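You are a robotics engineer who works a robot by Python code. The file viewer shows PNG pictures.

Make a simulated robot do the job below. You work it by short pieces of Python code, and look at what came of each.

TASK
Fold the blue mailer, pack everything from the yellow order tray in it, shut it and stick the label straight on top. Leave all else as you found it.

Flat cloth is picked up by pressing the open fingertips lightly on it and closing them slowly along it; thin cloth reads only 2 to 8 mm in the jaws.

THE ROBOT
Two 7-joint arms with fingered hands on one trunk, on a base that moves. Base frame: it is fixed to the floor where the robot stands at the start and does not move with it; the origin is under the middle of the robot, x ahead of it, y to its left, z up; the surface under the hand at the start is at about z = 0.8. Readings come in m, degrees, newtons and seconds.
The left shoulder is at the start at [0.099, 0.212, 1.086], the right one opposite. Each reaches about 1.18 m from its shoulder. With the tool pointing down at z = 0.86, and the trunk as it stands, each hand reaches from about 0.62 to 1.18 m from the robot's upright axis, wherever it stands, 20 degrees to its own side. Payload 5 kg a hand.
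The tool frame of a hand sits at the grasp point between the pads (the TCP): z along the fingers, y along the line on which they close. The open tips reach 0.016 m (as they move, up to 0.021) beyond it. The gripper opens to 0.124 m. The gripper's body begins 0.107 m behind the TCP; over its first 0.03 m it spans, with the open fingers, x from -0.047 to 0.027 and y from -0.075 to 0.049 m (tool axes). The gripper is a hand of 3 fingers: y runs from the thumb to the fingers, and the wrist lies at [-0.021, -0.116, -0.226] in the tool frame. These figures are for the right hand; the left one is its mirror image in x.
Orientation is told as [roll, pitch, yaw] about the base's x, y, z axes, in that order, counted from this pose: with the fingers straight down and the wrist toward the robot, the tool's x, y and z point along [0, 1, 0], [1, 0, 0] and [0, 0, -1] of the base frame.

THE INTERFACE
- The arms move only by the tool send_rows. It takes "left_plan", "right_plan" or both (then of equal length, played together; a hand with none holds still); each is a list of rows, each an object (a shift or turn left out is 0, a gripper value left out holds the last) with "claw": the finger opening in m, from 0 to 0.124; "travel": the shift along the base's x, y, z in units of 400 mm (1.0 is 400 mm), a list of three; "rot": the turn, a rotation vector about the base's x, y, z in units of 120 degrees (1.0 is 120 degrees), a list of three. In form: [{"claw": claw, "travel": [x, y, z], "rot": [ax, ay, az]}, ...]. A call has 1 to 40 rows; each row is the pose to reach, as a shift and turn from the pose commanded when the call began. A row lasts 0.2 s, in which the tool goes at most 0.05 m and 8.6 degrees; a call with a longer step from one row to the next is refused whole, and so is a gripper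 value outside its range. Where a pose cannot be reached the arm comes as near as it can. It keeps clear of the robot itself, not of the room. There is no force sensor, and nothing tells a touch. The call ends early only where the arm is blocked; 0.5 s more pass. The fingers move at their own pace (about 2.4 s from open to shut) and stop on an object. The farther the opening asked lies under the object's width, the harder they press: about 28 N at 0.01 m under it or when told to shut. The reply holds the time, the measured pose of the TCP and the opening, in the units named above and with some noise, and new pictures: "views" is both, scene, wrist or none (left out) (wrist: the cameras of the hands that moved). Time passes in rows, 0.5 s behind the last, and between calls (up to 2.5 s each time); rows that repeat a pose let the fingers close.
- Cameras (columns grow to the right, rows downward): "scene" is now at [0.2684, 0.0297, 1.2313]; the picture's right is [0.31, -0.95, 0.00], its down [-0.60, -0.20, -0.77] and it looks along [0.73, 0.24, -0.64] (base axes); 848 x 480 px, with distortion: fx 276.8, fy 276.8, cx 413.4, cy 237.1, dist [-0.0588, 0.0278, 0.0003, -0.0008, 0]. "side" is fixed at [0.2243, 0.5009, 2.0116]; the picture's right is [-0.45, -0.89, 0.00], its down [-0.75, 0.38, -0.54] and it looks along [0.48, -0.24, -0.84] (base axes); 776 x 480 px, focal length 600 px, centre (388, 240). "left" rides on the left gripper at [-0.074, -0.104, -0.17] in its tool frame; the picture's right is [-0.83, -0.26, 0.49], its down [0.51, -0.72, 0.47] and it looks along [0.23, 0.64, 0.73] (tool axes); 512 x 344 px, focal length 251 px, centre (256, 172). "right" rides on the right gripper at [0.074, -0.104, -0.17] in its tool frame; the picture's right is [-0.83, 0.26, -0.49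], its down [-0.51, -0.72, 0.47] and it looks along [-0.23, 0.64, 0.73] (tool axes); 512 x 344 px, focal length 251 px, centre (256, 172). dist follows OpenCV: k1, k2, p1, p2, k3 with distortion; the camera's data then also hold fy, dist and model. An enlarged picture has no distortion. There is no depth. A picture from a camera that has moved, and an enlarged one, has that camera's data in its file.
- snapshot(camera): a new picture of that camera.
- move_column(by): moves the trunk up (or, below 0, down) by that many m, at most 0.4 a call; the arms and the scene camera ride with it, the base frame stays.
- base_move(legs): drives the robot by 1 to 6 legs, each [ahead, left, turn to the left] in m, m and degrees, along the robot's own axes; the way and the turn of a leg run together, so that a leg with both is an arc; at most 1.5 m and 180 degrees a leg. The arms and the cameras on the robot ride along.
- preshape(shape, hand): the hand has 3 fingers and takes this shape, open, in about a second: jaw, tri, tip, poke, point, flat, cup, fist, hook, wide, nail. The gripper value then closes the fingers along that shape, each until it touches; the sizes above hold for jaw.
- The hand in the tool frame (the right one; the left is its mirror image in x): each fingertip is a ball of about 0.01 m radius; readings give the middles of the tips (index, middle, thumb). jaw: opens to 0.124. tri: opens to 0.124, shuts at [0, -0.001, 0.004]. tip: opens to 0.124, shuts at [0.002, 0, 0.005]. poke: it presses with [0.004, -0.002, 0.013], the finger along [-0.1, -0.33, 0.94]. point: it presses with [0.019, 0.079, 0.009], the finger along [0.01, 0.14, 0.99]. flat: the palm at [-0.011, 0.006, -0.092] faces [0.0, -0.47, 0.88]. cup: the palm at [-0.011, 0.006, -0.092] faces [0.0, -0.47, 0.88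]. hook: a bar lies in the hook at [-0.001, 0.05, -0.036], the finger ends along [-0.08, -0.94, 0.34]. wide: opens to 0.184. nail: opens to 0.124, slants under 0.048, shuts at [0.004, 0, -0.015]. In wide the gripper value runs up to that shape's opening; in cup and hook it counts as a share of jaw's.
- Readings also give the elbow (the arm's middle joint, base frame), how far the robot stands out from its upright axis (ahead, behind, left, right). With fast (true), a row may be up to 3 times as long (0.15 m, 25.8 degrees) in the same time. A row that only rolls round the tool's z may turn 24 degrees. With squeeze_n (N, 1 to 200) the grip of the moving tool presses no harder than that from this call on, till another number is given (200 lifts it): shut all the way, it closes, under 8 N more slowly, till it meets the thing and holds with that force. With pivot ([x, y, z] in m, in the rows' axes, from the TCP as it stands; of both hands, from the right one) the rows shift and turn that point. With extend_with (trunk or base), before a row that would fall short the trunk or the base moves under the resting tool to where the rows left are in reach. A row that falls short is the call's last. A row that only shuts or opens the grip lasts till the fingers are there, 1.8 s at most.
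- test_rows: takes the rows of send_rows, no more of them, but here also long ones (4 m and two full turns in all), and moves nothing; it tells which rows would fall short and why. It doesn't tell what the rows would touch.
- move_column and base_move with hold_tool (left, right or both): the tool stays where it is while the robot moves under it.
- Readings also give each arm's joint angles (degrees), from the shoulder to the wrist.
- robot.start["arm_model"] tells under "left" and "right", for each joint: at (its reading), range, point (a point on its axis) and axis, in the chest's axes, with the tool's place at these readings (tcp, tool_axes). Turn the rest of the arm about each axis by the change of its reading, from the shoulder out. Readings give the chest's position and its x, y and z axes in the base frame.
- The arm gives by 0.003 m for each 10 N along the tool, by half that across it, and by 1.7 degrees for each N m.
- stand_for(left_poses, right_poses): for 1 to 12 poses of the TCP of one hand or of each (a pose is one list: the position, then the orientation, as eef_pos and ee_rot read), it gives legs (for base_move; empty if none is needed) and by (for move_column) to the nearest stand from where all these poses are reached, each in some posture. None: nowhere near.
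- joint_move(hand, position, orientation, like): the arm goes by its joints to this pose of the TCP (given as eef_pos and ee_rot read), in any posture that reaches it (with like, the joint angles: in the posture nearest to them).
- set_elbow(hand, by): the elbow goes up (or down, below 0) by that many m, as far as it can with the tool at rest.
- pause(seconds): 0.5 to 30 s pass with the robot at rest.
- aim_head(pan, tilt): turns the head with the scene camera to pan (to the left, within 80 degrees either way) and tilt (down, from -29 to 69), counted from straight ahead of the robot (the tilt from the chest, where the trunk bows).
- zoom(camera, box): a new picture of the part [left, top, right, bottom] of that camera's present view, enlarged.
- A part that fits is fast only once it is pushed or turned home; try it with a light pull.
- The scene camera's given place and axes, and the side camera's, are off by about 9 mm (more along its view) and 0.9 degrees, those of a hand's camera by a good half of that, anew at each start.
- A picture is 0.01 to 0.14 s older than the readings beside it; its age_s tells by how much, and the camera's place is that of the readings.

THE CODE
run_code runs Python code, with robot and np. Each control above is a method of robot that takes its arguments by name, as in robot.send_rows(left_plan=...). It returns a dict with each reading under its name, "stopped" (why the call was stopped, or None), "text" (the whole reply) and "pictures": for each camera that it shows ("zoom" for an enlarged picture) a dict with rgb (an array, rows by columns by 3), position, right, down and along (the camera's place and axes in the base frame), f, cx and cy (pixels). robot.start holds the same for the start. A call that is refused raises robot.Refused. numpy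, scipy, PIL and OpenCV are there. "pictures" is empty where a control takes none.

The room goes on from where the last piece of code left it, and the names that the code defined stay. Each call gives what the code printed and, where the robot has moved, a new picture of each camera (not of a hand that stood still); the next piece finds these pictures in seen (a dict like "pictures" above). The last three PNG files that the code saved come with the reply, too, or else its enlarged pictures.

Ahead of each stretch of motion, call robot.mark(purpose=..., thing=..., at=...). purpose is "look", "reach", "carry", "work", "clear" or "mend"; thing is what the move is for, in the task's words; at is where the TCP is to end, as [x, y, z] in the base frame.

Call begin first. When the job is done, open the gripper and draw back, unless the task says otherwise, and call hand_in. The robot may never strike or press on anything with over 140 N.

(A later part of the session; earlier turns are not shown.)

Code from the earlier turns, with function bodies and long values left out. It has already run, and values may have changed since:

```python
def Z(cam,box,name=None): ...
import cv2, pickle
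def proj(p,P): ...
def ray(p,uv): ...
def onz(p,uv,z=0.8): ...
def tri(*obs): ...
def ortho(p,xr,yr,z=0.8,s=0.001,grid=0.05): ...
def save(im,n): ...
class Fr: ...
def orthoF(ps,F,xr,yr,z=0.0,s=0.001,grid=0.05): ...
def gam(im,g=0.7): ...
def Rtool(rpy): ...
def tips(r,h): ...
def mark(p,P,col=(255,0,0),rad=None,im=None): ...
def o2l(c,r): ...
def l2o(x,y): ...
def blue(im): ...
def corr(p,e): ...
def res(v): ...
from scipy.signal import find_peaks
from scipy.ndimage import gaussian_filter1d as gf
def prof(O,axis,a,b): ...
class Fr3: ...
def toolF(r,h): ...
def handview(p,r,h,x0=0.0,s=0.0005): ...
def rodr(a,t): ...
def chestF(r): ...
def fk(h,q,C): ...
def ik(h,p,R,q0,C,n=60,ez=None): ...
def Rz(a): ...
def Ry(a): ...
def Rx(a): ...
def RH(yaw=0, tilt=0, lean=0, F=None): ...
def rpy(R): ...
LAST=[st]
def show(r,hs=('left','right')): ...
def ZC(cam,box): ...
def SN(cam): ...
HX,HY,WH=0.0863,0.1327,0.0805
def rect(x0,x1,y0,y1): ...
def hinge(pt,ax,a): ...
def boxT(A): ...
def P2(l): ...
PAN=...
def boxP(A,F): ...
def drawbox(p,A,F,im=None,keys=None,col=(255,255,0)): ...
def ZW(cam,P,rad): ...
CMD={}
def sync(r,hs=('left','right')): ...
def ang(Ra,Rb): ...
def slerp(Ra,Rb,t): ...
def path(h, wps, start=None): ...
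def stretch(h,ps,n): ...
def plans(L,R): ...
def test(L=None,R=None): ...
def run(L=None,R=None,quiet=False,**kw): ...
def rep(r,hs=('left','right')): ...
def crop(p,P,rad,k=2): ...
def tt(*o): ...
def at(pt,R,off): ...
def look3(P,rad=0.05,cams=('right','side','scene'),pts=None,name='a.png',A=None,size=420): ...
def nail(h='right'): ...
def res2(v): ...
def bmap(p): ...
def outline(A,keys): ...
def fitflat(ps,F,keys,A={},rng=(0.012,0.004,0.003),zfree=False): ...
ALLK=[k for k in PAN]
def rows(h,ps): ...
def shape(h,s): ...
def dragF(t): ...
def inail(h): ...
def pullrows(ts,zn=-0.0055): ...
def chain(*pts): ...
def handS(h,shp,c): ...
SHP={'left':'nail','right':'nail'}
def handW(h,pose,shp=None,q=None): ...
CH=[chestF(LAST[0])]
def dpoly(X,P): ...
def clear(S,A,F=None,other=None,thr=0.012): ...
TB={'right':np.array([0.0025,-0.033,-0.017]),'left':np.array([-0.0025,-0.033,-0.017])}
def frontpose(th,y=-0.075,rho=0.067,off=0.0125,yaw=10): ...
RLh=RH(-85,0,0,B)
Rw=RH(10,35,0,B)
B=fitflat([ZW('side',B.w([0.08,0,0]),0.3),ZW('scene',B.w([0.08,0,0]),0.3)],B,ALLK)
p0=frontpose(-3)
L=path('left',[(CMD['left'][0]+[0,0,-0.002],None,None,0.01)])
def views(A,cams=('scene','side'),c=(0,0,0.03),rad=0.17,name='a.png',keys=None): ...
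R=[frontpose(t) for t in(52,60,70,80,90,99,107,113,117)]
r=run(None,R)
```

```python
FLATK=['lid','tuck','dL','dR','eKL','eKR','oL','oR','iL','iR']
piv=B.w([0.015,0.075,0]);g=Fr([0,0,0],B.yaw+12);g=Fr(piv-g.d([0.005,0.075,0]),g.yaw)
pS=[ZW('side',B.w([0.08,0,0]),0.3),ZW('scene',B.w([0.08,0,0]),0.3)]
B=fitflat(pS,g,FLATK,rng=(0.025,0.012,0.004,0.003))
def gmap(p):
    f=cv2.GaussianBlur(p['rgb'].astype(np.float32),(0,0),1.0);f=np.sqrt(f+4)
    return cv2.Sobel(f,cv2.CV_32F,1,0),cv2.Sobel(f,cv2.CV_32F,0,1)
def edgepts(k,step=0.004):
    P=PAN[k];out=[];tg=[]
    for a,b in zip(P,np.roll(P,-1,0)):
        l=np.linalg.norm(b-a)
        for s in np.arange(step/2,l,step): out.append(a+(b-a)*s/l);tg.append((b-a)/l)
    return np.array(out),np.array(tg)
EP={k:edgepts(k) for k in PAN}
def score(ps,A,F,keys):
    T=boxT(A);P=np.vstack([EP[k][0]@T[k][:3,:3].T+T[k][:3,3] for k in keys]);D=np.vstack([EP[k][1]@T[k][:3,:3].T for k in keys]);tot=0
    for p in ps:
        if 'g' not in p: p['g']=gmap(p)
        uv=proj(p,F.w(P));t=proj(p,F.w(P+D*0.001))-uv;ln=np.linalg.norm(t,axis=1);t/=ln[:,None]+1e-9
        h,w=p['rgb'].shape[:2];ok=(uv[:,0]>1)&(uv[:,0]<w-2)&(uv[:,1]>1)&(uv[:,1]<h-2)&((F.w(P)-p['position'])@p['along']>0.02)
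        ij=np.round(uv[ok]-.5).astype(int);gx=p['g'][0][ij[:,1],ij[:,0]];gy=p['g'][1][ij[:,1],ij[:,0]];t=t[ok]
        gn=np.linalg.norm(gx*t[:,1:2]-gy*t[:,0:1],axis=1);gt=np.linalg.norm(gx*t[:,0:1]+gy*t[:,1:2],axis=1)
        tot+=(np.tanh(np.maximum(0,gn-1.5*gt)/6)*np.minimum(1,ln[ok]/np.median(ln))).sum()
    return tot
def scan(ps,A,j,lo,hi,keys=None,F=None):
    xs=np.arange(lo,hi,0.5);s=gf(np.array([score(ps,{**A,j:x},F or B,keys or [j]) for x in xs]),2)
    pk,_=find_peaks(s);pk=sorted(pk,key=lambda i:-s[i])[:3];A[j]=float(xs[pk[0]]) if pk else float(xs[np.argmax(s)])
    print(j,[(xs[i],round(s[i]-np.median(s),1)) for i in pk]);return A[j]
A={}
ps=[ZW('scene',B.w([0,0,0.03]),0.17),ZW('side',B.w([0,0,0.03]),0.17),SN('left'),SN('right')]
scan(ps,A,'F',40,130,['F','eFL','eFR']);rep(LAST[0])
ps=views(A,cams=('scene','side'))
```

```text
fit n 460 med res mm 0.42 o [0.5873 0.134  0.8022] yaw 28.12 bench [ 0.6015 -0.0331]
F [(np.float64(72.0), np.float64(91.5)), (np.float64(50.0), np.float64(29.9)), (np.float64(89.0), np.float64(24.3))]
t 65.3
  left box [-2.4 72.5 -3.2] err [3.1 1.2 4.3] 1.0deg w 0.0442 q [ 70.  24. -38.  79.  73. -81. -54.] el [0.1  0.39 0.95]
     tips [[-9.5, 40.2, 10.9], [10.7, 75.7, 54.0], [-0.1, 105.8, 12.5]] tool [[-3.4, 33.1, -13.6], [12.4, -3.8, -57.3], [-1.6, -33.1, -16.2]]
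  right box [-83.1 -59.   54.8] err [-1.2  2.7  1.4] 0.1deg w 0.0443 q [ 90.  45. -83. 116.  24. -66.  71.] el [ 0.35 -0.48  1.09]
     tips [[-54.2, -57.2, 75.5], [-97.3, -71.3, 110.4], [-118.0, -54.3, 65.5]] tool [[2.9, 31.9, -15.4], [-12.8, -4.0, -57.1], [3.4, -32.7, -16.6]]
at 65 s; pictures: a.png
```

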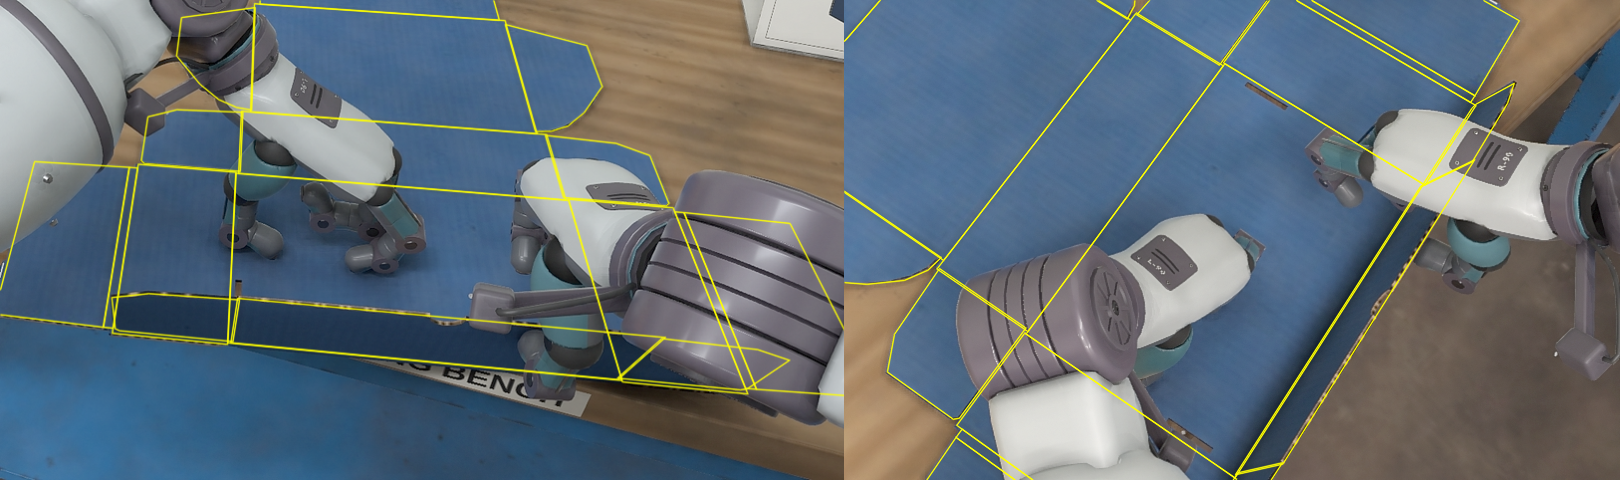

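```python
L=path('left',[(CMD['left'][0]+[0,0,-0.007],None,None,0.0025)])
def frontpose(th,y=-0.05,rho=0.067,off=0.0125,yaw=0,tilt=10):
    t=np.radians(th);Rt=RH(yaw,tilt,0,B)
    pt=[-HX-rho*np.cos(t)-off*np.sin(t),y,-0.001+rho*np.sin(t)-off*np.cos(t)]
    return [at(pt,Rt,TB['right']),Rt,0.045]
R=[list(CMD['right'])]*3+[frontpose(t,y=y,yaw=w) for t,y,w in((76,-0.055,-1),(84,-0.055,0),(93,-0.055,1),(101,-0.055,2),(109,-0.055,3),(115,-0.055,3),(118,-0.055,3))]
L+=[L[-1]]*(len(R)-len(L))
print(clear(handW('right',R[-1]),{'F':116},other=handW('left',L[-1])))
robot.mark(purpose='work',thing='front wall of the blue mailer',at=list(R[-1][0]))
r=run(L,R)
def measure(js,flat=FLATK,cams=('scene','side','left','right'),c=(0,0,0.03),rad=0.17,rng=(0.012,0.004,0.003)):
    global B
    if flat: B=fitflat([ZW('side',B.w([0.06,0,0]),0.28),ZW('scene',B.w([0.06,0,0]),0.28)],B,flat,A,rng=rng)
    ps=[ZW(k,B.w(c),rad) if k in('scene','side') else SN(k) for k in cams]
    for j,lo,hi,*ks in js: scan(ps,A,j,lo,hi,ks[0] if ks else None)
def scan(ps,A,j,lo,hi,keys=None,F=None):
    xs=np.arange(lo,hi,0.5);s=gf(np.array([score(ps,{**A,j:x},F or B,keys or [j]) for x in xs]),2)
    pk,_=find_peaks(s);pk=sorted(pk,key=lambda i:-s[i])[:3];A[j]=float(xs[pk[0]]) if pk else float(xs[np.argmax(s)])
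    print(j,[(float(xs[i]),round(float(s[i]-np.median(s)),1)) for i in pk]);return A[j]
measure([('F',60,130,['F','eFL','eFR'])]);ps=views(A)
```

```text
thumb-F:-2
t 67.8
  left box [-0.5 71.8 -3.1] err [ 5.   0.5 11.4] 1.4deg w 0.0443 q [ 70.  24. -38.  79.  73. -80. -54.] el [0.1  0.39 0.95]
     tips [[-6.3, 41.1, 13.0], [12.5, 75.4, 54.1], [0.2, 105.2, 12.3]] tool [[-2.2, 31.5, -15.4], [12.4, -3.8, -57.3], [-3.2, -32.9, -16.1]]
  right box [-33.7 -53.8  54.6] err [-3.4  1.9  1.6] 0.4deg w 0.0455 q [ 92.  42. -84. 108.  30. -59.  63.] el [ 0.37 -0.46  1.1 ]
     tips [[-5.2, -49.3, 75.3], [-46.8, -67.5, 110.1], [-69.7, -52.5, 65.7]] tool [[2.9, 31.9, -15.4], [-12.8, -4.0, -57.1], [3.4, -33.4, -17.1]]
fit n 448 med res mm 0.44 o [0.5873 0.134  0.8022] yaw 28.14 bench [ 0.6014 -0.0331]
F [(116.0, 134.4), (85.5, 22.8), (129.0, 19.2)]
at 68 s; pictures: scene, right, side, a.png
```

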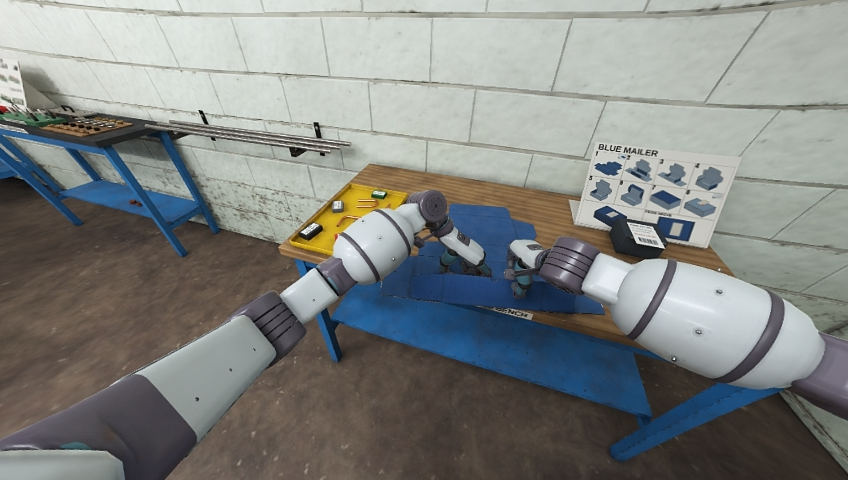

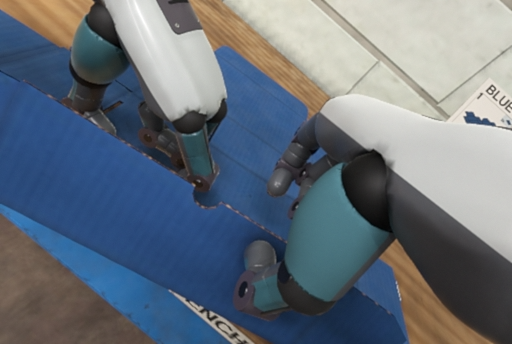

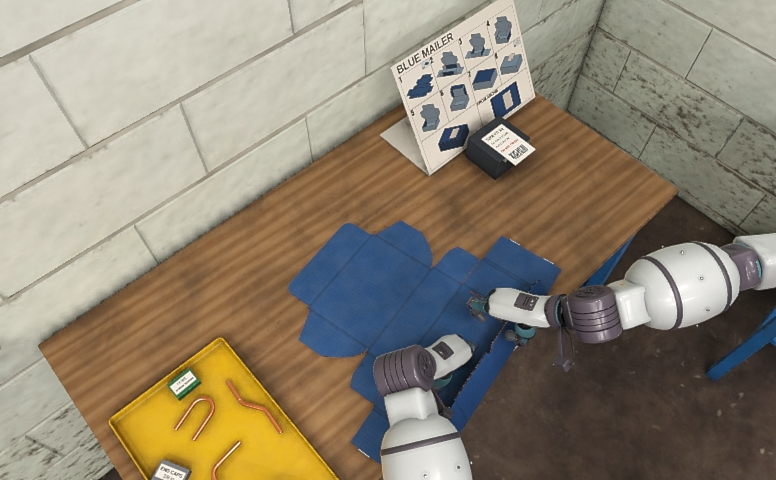

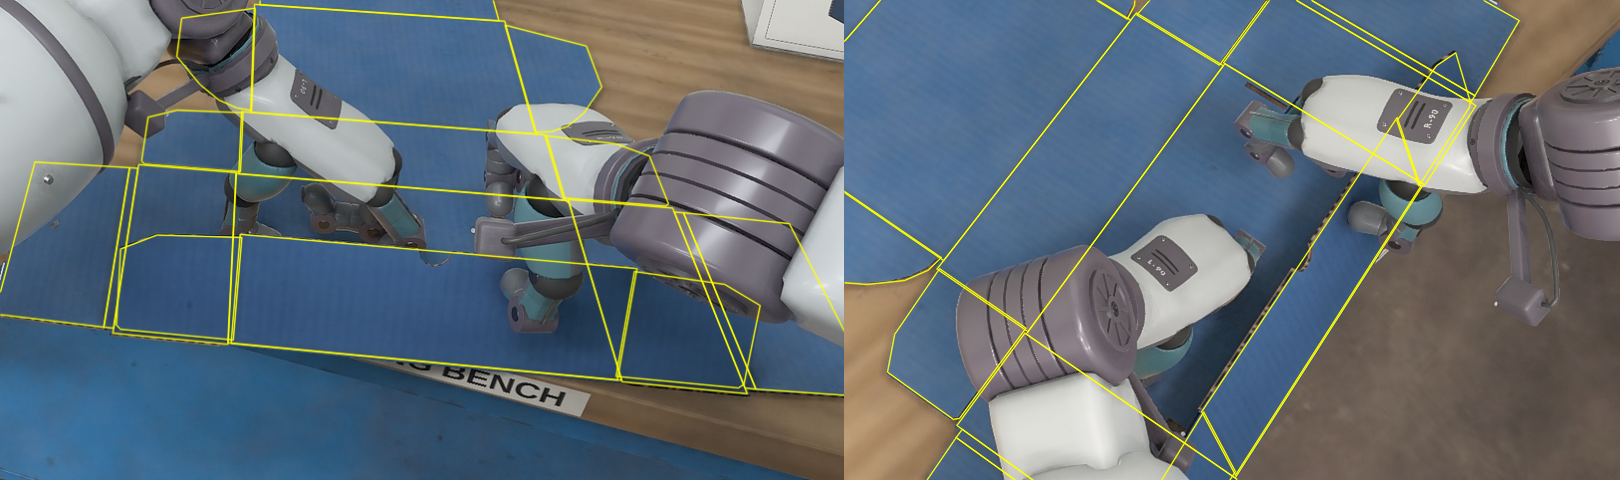

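```python
R=[frontpose(t,y=-0.055,yaw=3) for t in(112,102,92,84,80)]
robot.mark(purpose='clear',thing='front wall of the blue mailer',at=list(R[-1][0]))
r=run(None,R)
measure([('F',60,130,['F','eFL','eFR'])],flat=None)
ps=look3(B.w([-0.09,-0.05,0.07]),0.05,cams=('right','left','side'))
```

```text
t 69.8
  left box [-0.4 71.9 -3.3] err [ 5.   0.6 11.2] 1.6deg w 0.0452 q [ 70.  24. -38.  79.  74. -80. -54.] el [0.1  0.4  0.95]
     tips [[-6.2, 41.3, 12.9], [12.7, 75.7, 53.9], [0.3, 105.9, 12.7]] tool [[-2.2, 31.5, -15.4], [12.4, -3.8, -57.3], [-3.3, -33.4, -16.9]]
  right box [-75.3 -55.3  52.8] err [-0.6  0.4  1. ] 0.2deg w 0.0453 q [ 91.  46. -84. 114.  27. -61.  66.] el [ 0.35 -0.48  1.1 ]
     tips [[-46.8, -50.8, 73.6], [-88.5, -68.9, 108.3], [-111.5, -54.4, 63.5]] tool [[2.9, 31.9, -15.4], [-12.8, -4.0, -57.1], [2.9, -33.6, -16.8]]
F [(77.5, 102.2), (99.5, 20.9), (89.5, 18.3)]
at 70 s; pictures: scene, right, side, a.png
```

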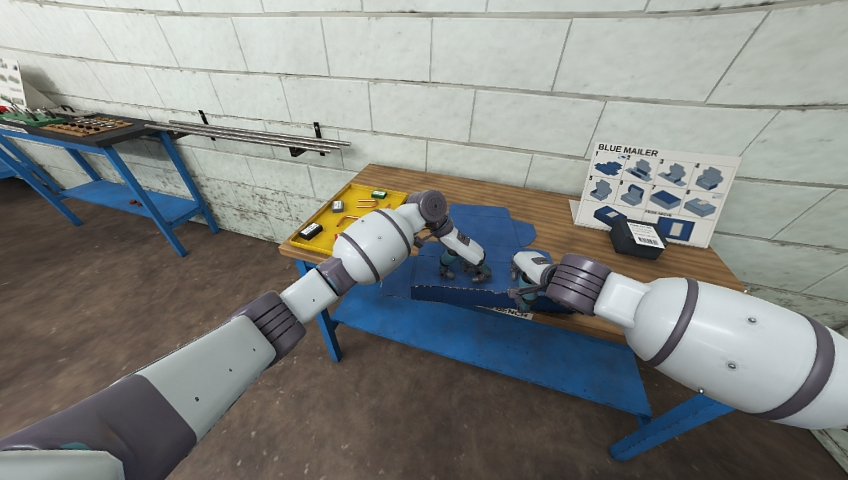

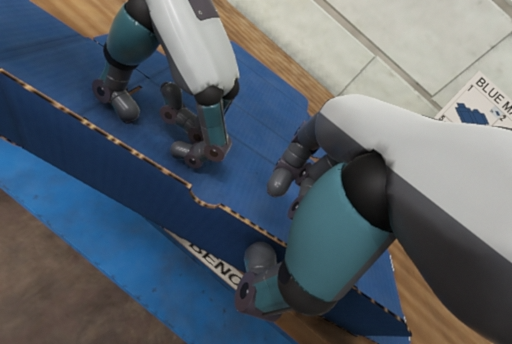

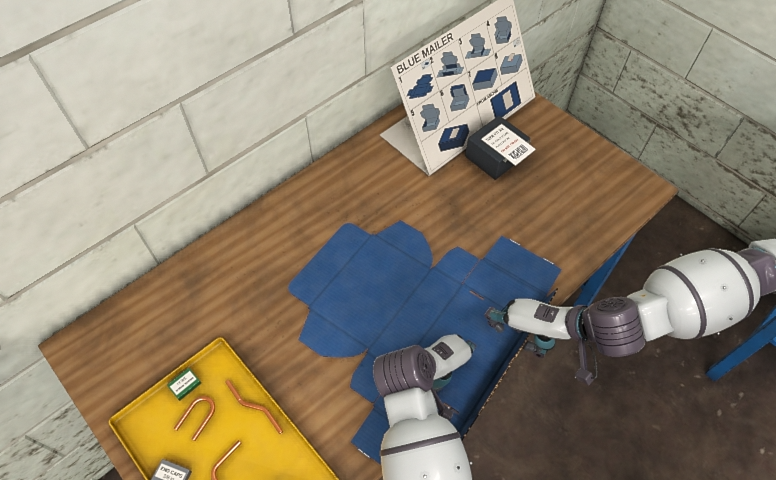

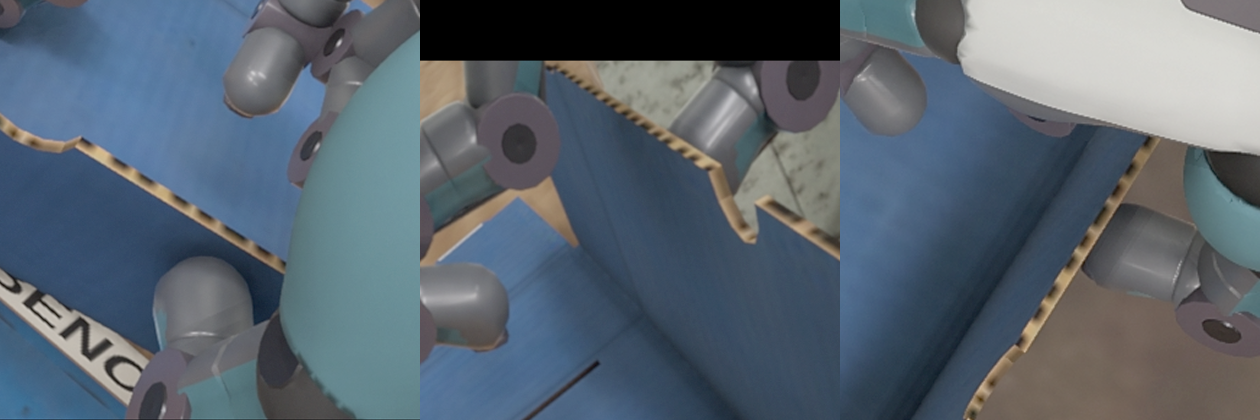

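```python
R=[frontpose(t,y=-0.055,yaw=3,tilt=tl) for t,tl in((73,12),(65,14),(57,16),(52,17))]
robot.mark(purpose='clear',thing='front wall of the blue mailer',at=list(R[-1][0]))
r=run(None,R)
measure([('F',30,100,['F','eFL','eFR'])],flat=None)
ps=look3(B.w([-0.12,-0.05,0.06]),0.05,cams=('right','scene','side'))
```

```text
t 70.9
  left box [-0.4 71.7 -3. ] err [ 5.   0.4 11.5] 1.2deg w 0.045 q [ 70.  24. -38.  79.  73. -80. -54.] el [0.1  0.39 0.94]
     tips [[-6.3, 41.0, 13.1], [12.5, 75.2, 54.2], [0.2, 105.8, 11.8]] tool [[-2.2, 31.5, -15.4], [12.4, -3.8, -57.3], [-3.5, -33.6, -15.5]]
  right box [-100.9  -56.8   38. ] err [-0.1 -1.2  0.5] 0.2deg w 0.0447 q [ 85.  48. -83. 119.  13. -59.  72.] el [ 0.32 -0.51  1.07]
     tips [[-75.1, -52.5, 62.1], [-120.8, -70.8, 91.4], [-137.0, -55.6, 43.1]] tool [[2.9, 31.9, -15.4], [-12.8, -4.0, -57.1], [3.2, -32.9, -15.5]]
F [(57.5, 81.7), (45.5, 43.7), (50.0, 39.4)]
at 71 s; pictures: scene, right, side, a.png
```

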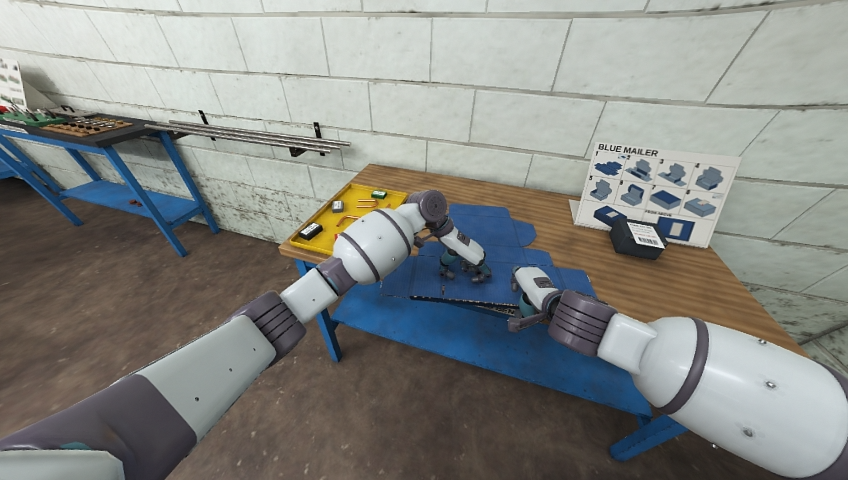

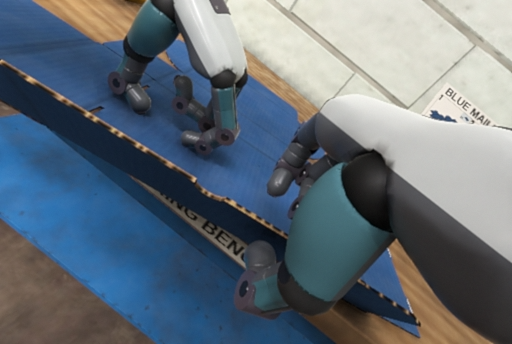

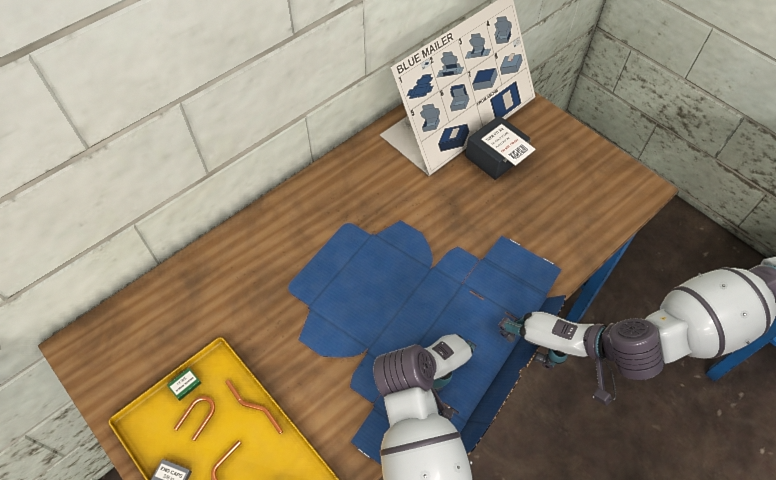

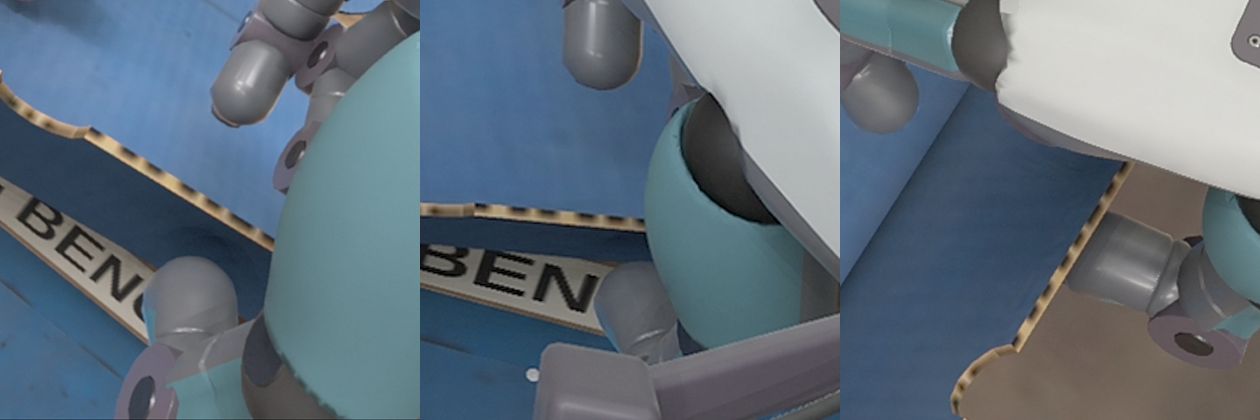

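```python
def touch(h,R,c,k,pt,A,side=-1,part='thumb',gap=0.0,shp=None,F=None):
    # ball of `part` over the panel point pt (flat coords), on the panel's outer (-1) or inner (+1) face
    F=F or B;T=boxT(A)[k];n=F.d(T[:3,2])*side;P=F.w(T[:3,:3]@np.array([pt[0],pt[1],-0.001])+T[:3,3])
    S=handS(h,shp or SHP[h],c)[part];X=S[:,:3]@R.T;low=((X-X[0])@n-S[:,3]).min()
    return [P+n*(0.001+gap-low)-X[0],R,c]
robot.mark(purpose='work',thing='front wall of the blue mailer',at=list(B.w([-0.02,-0.06,0.04])))
RLh=RH(-92,0,0,B)
L=path('left',[(CMD['left'][0]+[0,0,0.017],None,None,0.009),(B.w([0.036,0.07,0.003]),RLh,None,0.022),(B.w([0.036,0.07,-0.0145]),RLh,None,0.006)])
run(L,quiet=True)
Rt=RH(3,12,0,B)
R=[touch('right',Rt,0.045,'F',(-HX-0.064,-0.06),{'F':t}) for t in(60,72,86,100,114,126,136,144,149,151)]
for i in(6,9): print(clear(handW('right',R[i]),{'F':(136,151)[i>6]},other=handW('left',CMD['left'])))
r=run(None,R)
measure([('F',120,170,['F','eFL','eFR'])]);ps=views(A)
```

```text
thumb-F:1
thumb-F:1
t 75.1
  left box [40.7 70.1 -5.4] err [4.7 0.1 9.1] 1.3deg w 0.047 q [ 72.  22. -38.  72.  72. -78. -54.] el [0.12 0.39 0.96]
     tips [[36.9, 37.6, 10.3], [53.4, 74.8, 51.8], [40.5, 104.2, 10.3]] tool [[-3.0, 32.9, -15.0], [12.4, -3.8, -57.3], [-1.2, -33.7, -16.4]]
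  right box [ -5.9 -60.3  38.5] err [-3.9  0.3  5. ] 0.3deg w 0.0452 q [ 91.  40. -83. 103.  27. -55.  63.] el [ 0.37 -0.45  1.09]
     tips [[22.0, -55.9, 60.1], [-20.8, -73.9, 93.6], [-41.2, -60.5, 48.3]] tool [[2.9, 31.9, -15.4], [-12.8, -4.0, -57.1], [1.8, -32.5, -16.8]]
fit n 453 med res mm 0.41 o [0.5931 0.1353 0.8022] yaw 30.57 bench [ 0.6074 -0.0335]
F [(139.5, 99.0), (163.5, 2.4)]
at 75 s; pictures: scene, right, left, side, a.png
```

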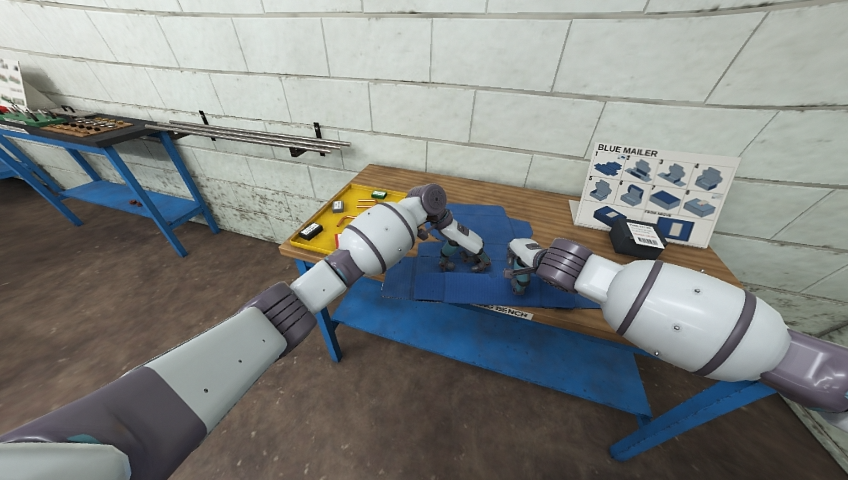

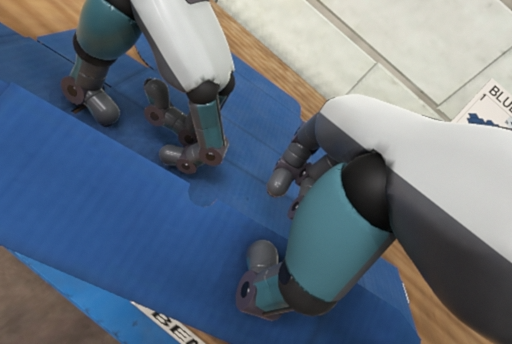

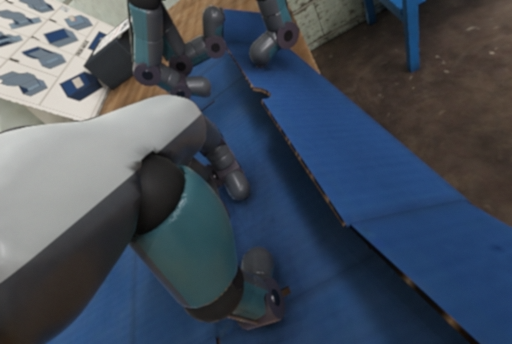

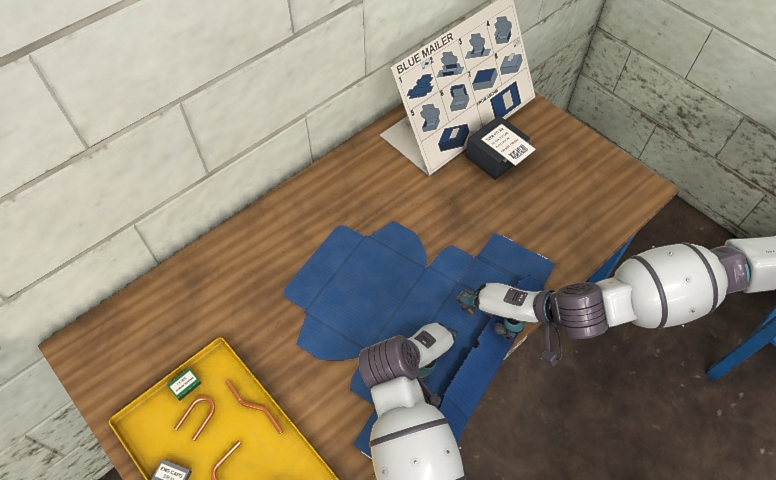

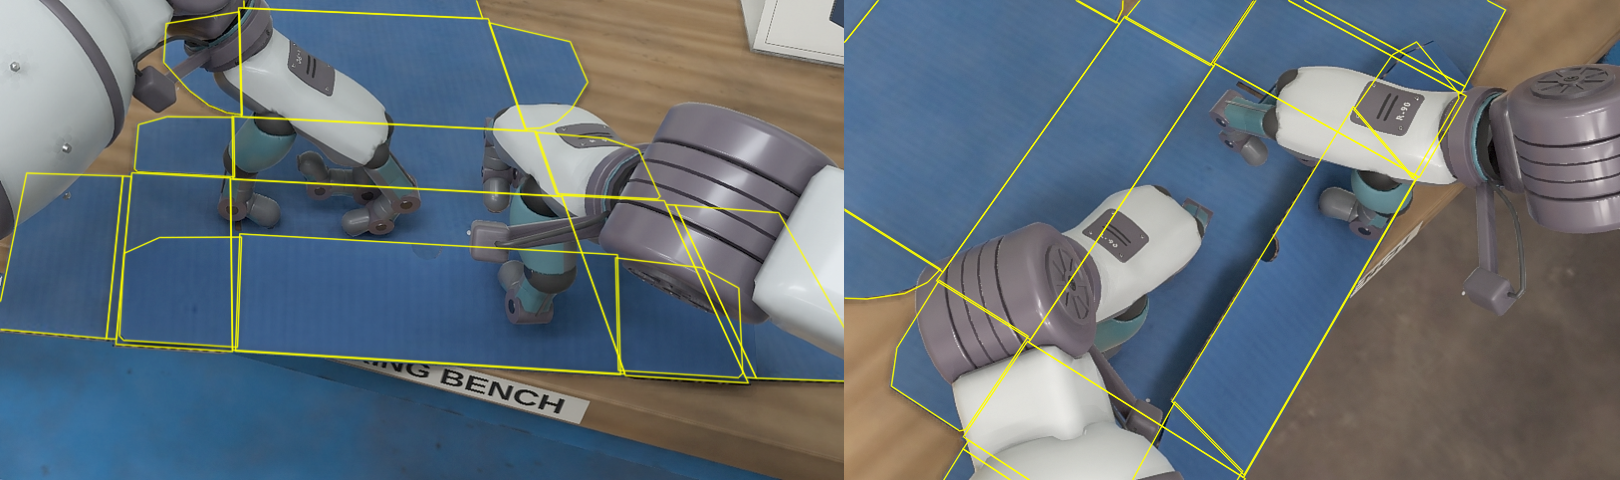

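```python
Rt=RH(1,12,0,B)
R=[touch('right',Rt,0.045,'F',(-HX-0.064,-0.06),{'F':t},gap=-0.005) for t in(145,150,153)]
robot.mark(purpose='work',thing='front wall of the blue mailer',at=list(R[-1][0]))
print(clear(handW('right',R[-1]),{'F':153},other=handW('left',CMD['left'])))
r=run(None,R)
measure([('F',120,175,['F','eFL','eFR'])])
```

```text
thumb-F:-1 thumb2-F:11
t 76.2
  left box [37.1 71.5 -4.2] err [ 3.9  1.2 10.3] 1.4deg w 0.045 q [ 72.  22. -38.  72.  72. -78. -54.] el [0.12 0.39 0.96]
     tips [[31.7, 38.6, 10.3], [49.8, 75.7, 53.0], [37.0, 104.9, 10.8]] tool [[-3.1, 33.5, -13.7], [12.4, -3.8, -57.3], [-2.4, -33.0, -15.8]]
  right box [ -1.1 -60.6  36.7] err [-2.9  1.3  9.4] 0.6deg w 0.0452 q [ 92.  40. -84. 100.  29. -53.  61.] el [ 0.37 -0.44  1.1 ]
     tips [[27.0, -57.1, 58.2], [-16.1, -73.8, 91.9], [-37.9, -58.2, 47.5]] tool [[2.9, 31.9, -15.4], [-12.8, -4.0, -57.1], [3.3, -33.8, -17.9]]
fit n 445 med res mm 0.40 o [0.5985 0.1372 0.8022] yaw 32.81 bench [ 0.6132 -0.0331]
F [(143.5, 96.3), (171.0, 2.5)]
at 76 s; pictures: scene, right, side, 306_zoom.png, 308_zoom.png, 310_zoom.png
```

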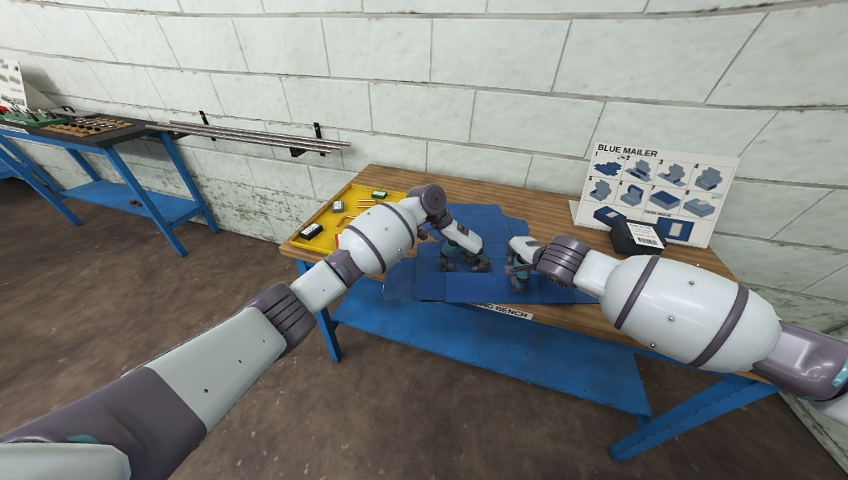

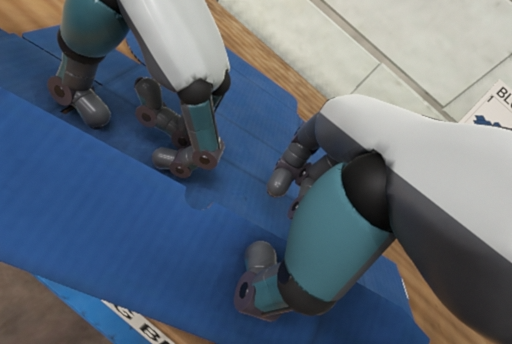

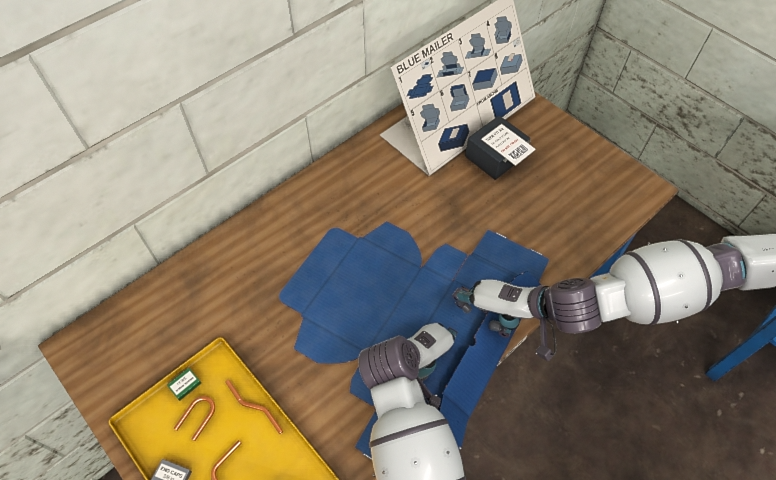

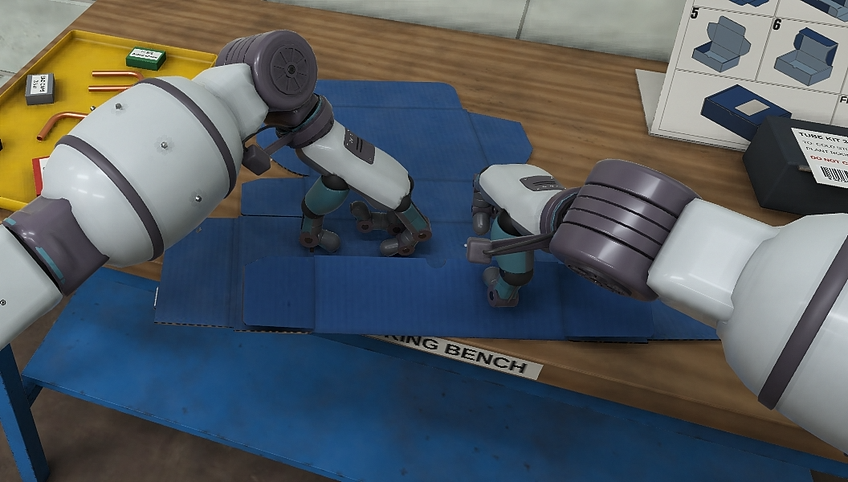

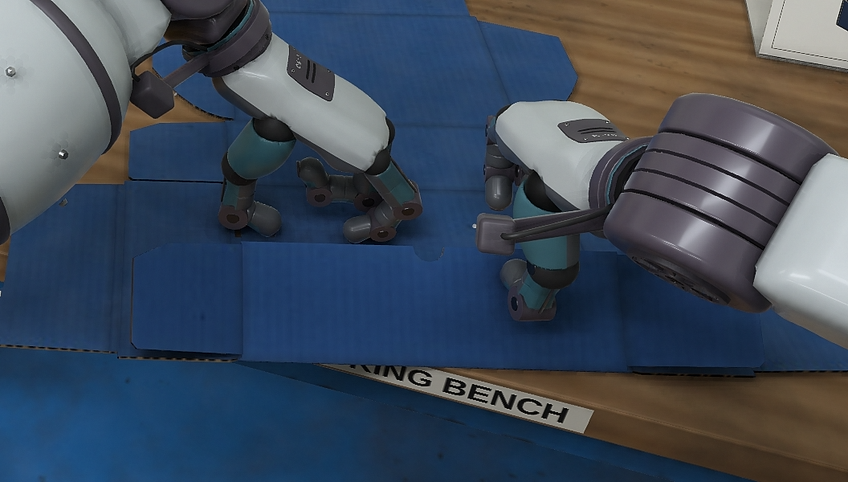

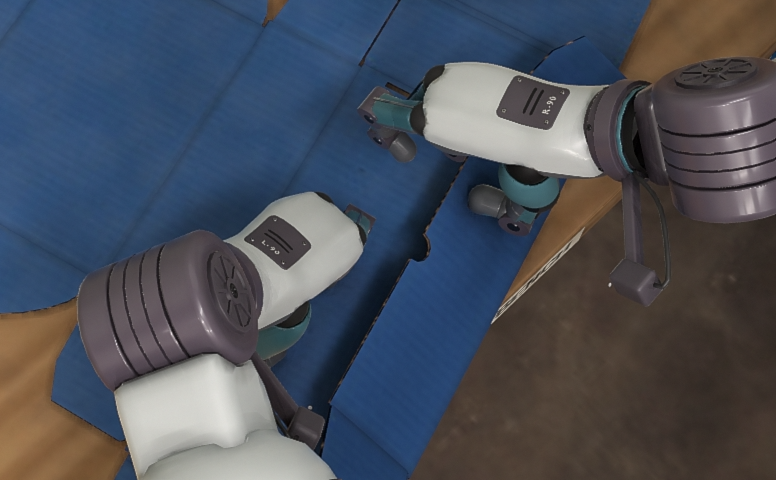

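```python
Rt=RH(-1,12,0,B)
R=[touch('right',Rt,0.045,'F',(-HX-0.064,-0.06),{'F':t}) for t in(142,130,115,100,86,74,66,62)]
robot.mark(purpose='clear',thing='front wall of the blue mailer',at=list(R[-1][0]))
r=run(None,R)
measure([('F',50,110,['F']),('eFL',-30,30),('eFR',-30,30)]);ps=views(A)
```

```text
t 78.3
  left box [34.5 69.5 -3.9] err [ 4.1 -0.7 10.6] 1.4deg w 0.0437 q [ 72.  22. -38.  72.  72. -78. -54.] el [0.12 0.38 0.96]
     tips [[28.3, 38.5, 11.2], [47.4, 73.3, 53.3], [35.7, 103.0, 11.1]] tool [[-2.7, 31.9, -14.3], [12.4, -3.8, -57.3], [-2.4, -33.0, -15.8]]
  right box [-90.3 -61.9  39.2] err [ 0.2  1.2 -1.3] 0.1deg w 0.0452 q [ 89.  47. -84. 113.  24. -57.  66.] el [ 0.34 -0.5   1.09]
     tips [[-62.2, -59.5, 60.8], [-106.2, -74.4, 94.3], [-125.4, -57.7, 48.3]] tool [[2.9, 31.9, -15.4], [-12.8, -4.0, -57.1], [3.6, -32.5, -16.2]]
fit n 474 med res mm 0.42 o [0.5985 0.1372 0.8022] yaw 32.80 bench [ 0.6131 -0.0331]
F [(75.0, 73.6), (107.5, 11.0), (91.5, 9.7)]
eFL [(-9.0, 21.0), (-5.5, 17.2), (10.5, -1.7)]
eFR [(-7.5, 29.8), (-16.5, 15.2), (-1.5, 7.3)]
at 78 s; pictures: scene, right, side, a.png
```

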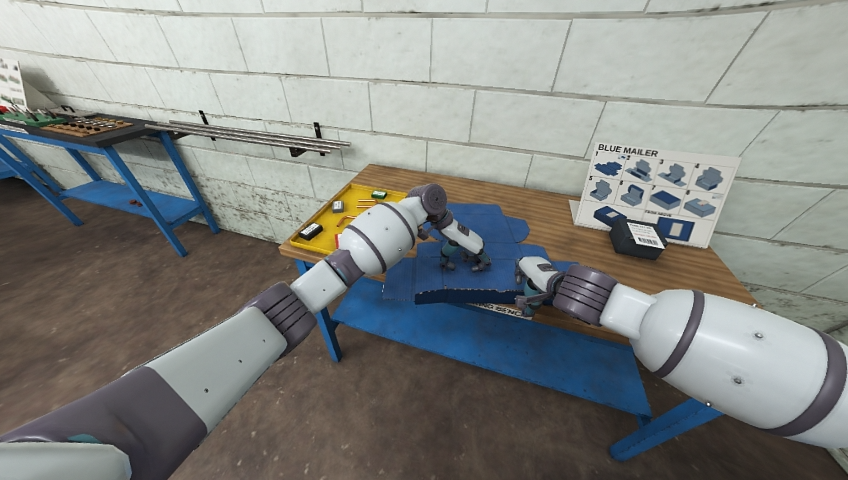

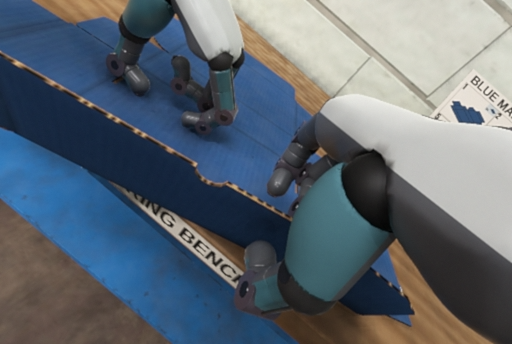

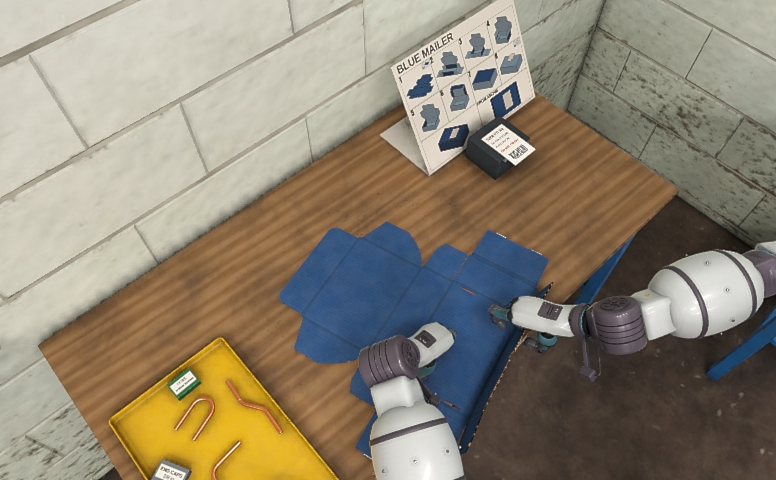

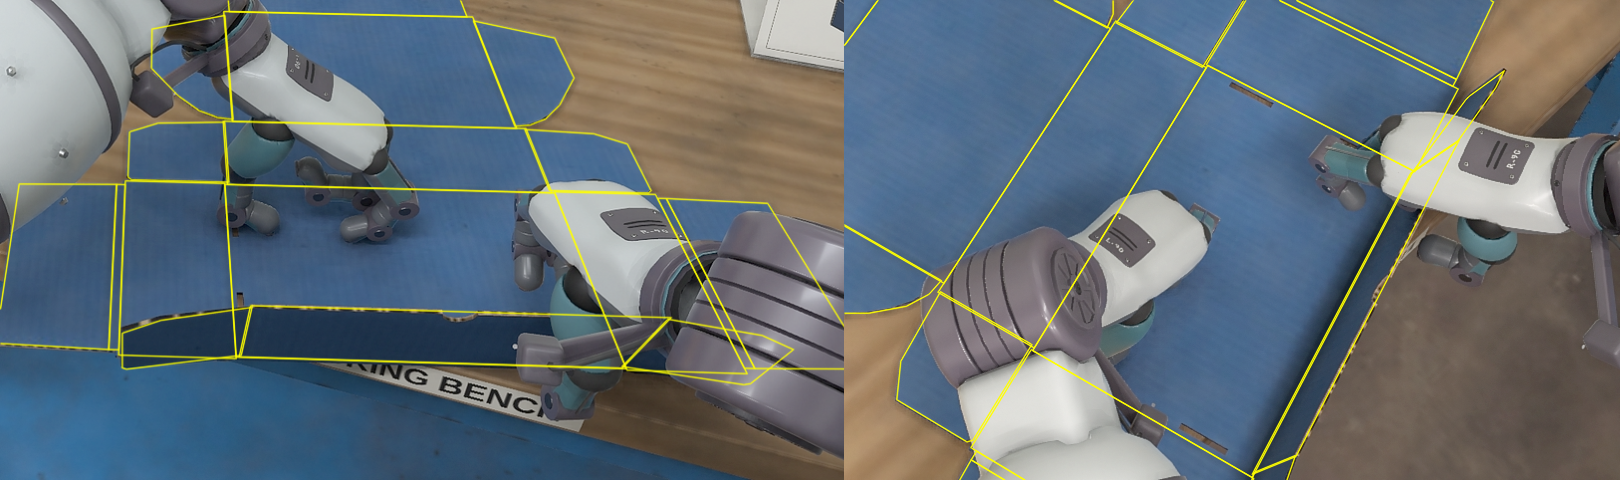

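```python
Rt=RH(0,12,0,B)
seq=((72,0),(84,0),(98,-.001),(112,-.002),(126,-.003),(138,-.005),(148,-.007),(156,-.008),(161,-.009),(163,-.009))
R=[touch('right',Rt,0.045,'F',(-HX-0.066,y),{'F':t},gap=g) for (t,g),y in zip(seq,[-0.047]+[-0.037]*9)]
L=[[CMD['left'][0]+[0,0,-0.002],CMD['left'][1],0.045]]*len(R)
for i in(5,9): print(clear(handW('right',R[i]),{'F':seq[i][0]},other=handW('left',L[0])))
robot.mark(purpose='work',thing='front wall of the blue mailer',at=list(R[-1][0]))
r=run(L,R)
A['eFL']=A['eFR']=0
measure([('F',130,180,['F'])]);ps=views(A)
```

```text
thumb-F:-1
thumb-F:-5 thumb2-F:3 thumb-base:11 index~index2:26
t 80.8
  left box [32.4 70.5 -3.4] err [ 2.   0.3 13.1] 1.5deg w 0.0452 q [ 72.  22. -38.  72.  72. -78. -54.] el [0.12 0.38 0.96]
     tips [[25.3, 38.9, 11.6], [45.2, 74.3, 53.8], [34.1, 105.0, 12.5]] tool [[-3.6, 32.5, -14.2], [12.4, -3.8, -57.3], [-2.0, -34.1, -16.7]]
  right box [  4.9 -38.3  31. ] err [-5.9  1.2 17.3] 0.4deg w 0.0466 q [ 92.  37. -84.  98.  29. -53.  61.] el [ 0.38 -0.41  1.09]
     tips [[33.0, -35.3, 52.5], [-10.5, -50.9, 86.2], [-29.3, -37.2, 44.8]] tool [[2.9, 31.9, -15.4], [-12.8, -4.0, -57.1], [1.0, -30.7, -20.4]]
fit n 424 med res mm 0.51 o [0.6092 0.1435 0.8022] yaw 37.22 bench [ 0.6251 -0.03  ]
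F [(144.5, 73.4), (137.0, 6.0), (175.0, 4.7)]
at 81 s; pictures: scene, right, side, a.png
```

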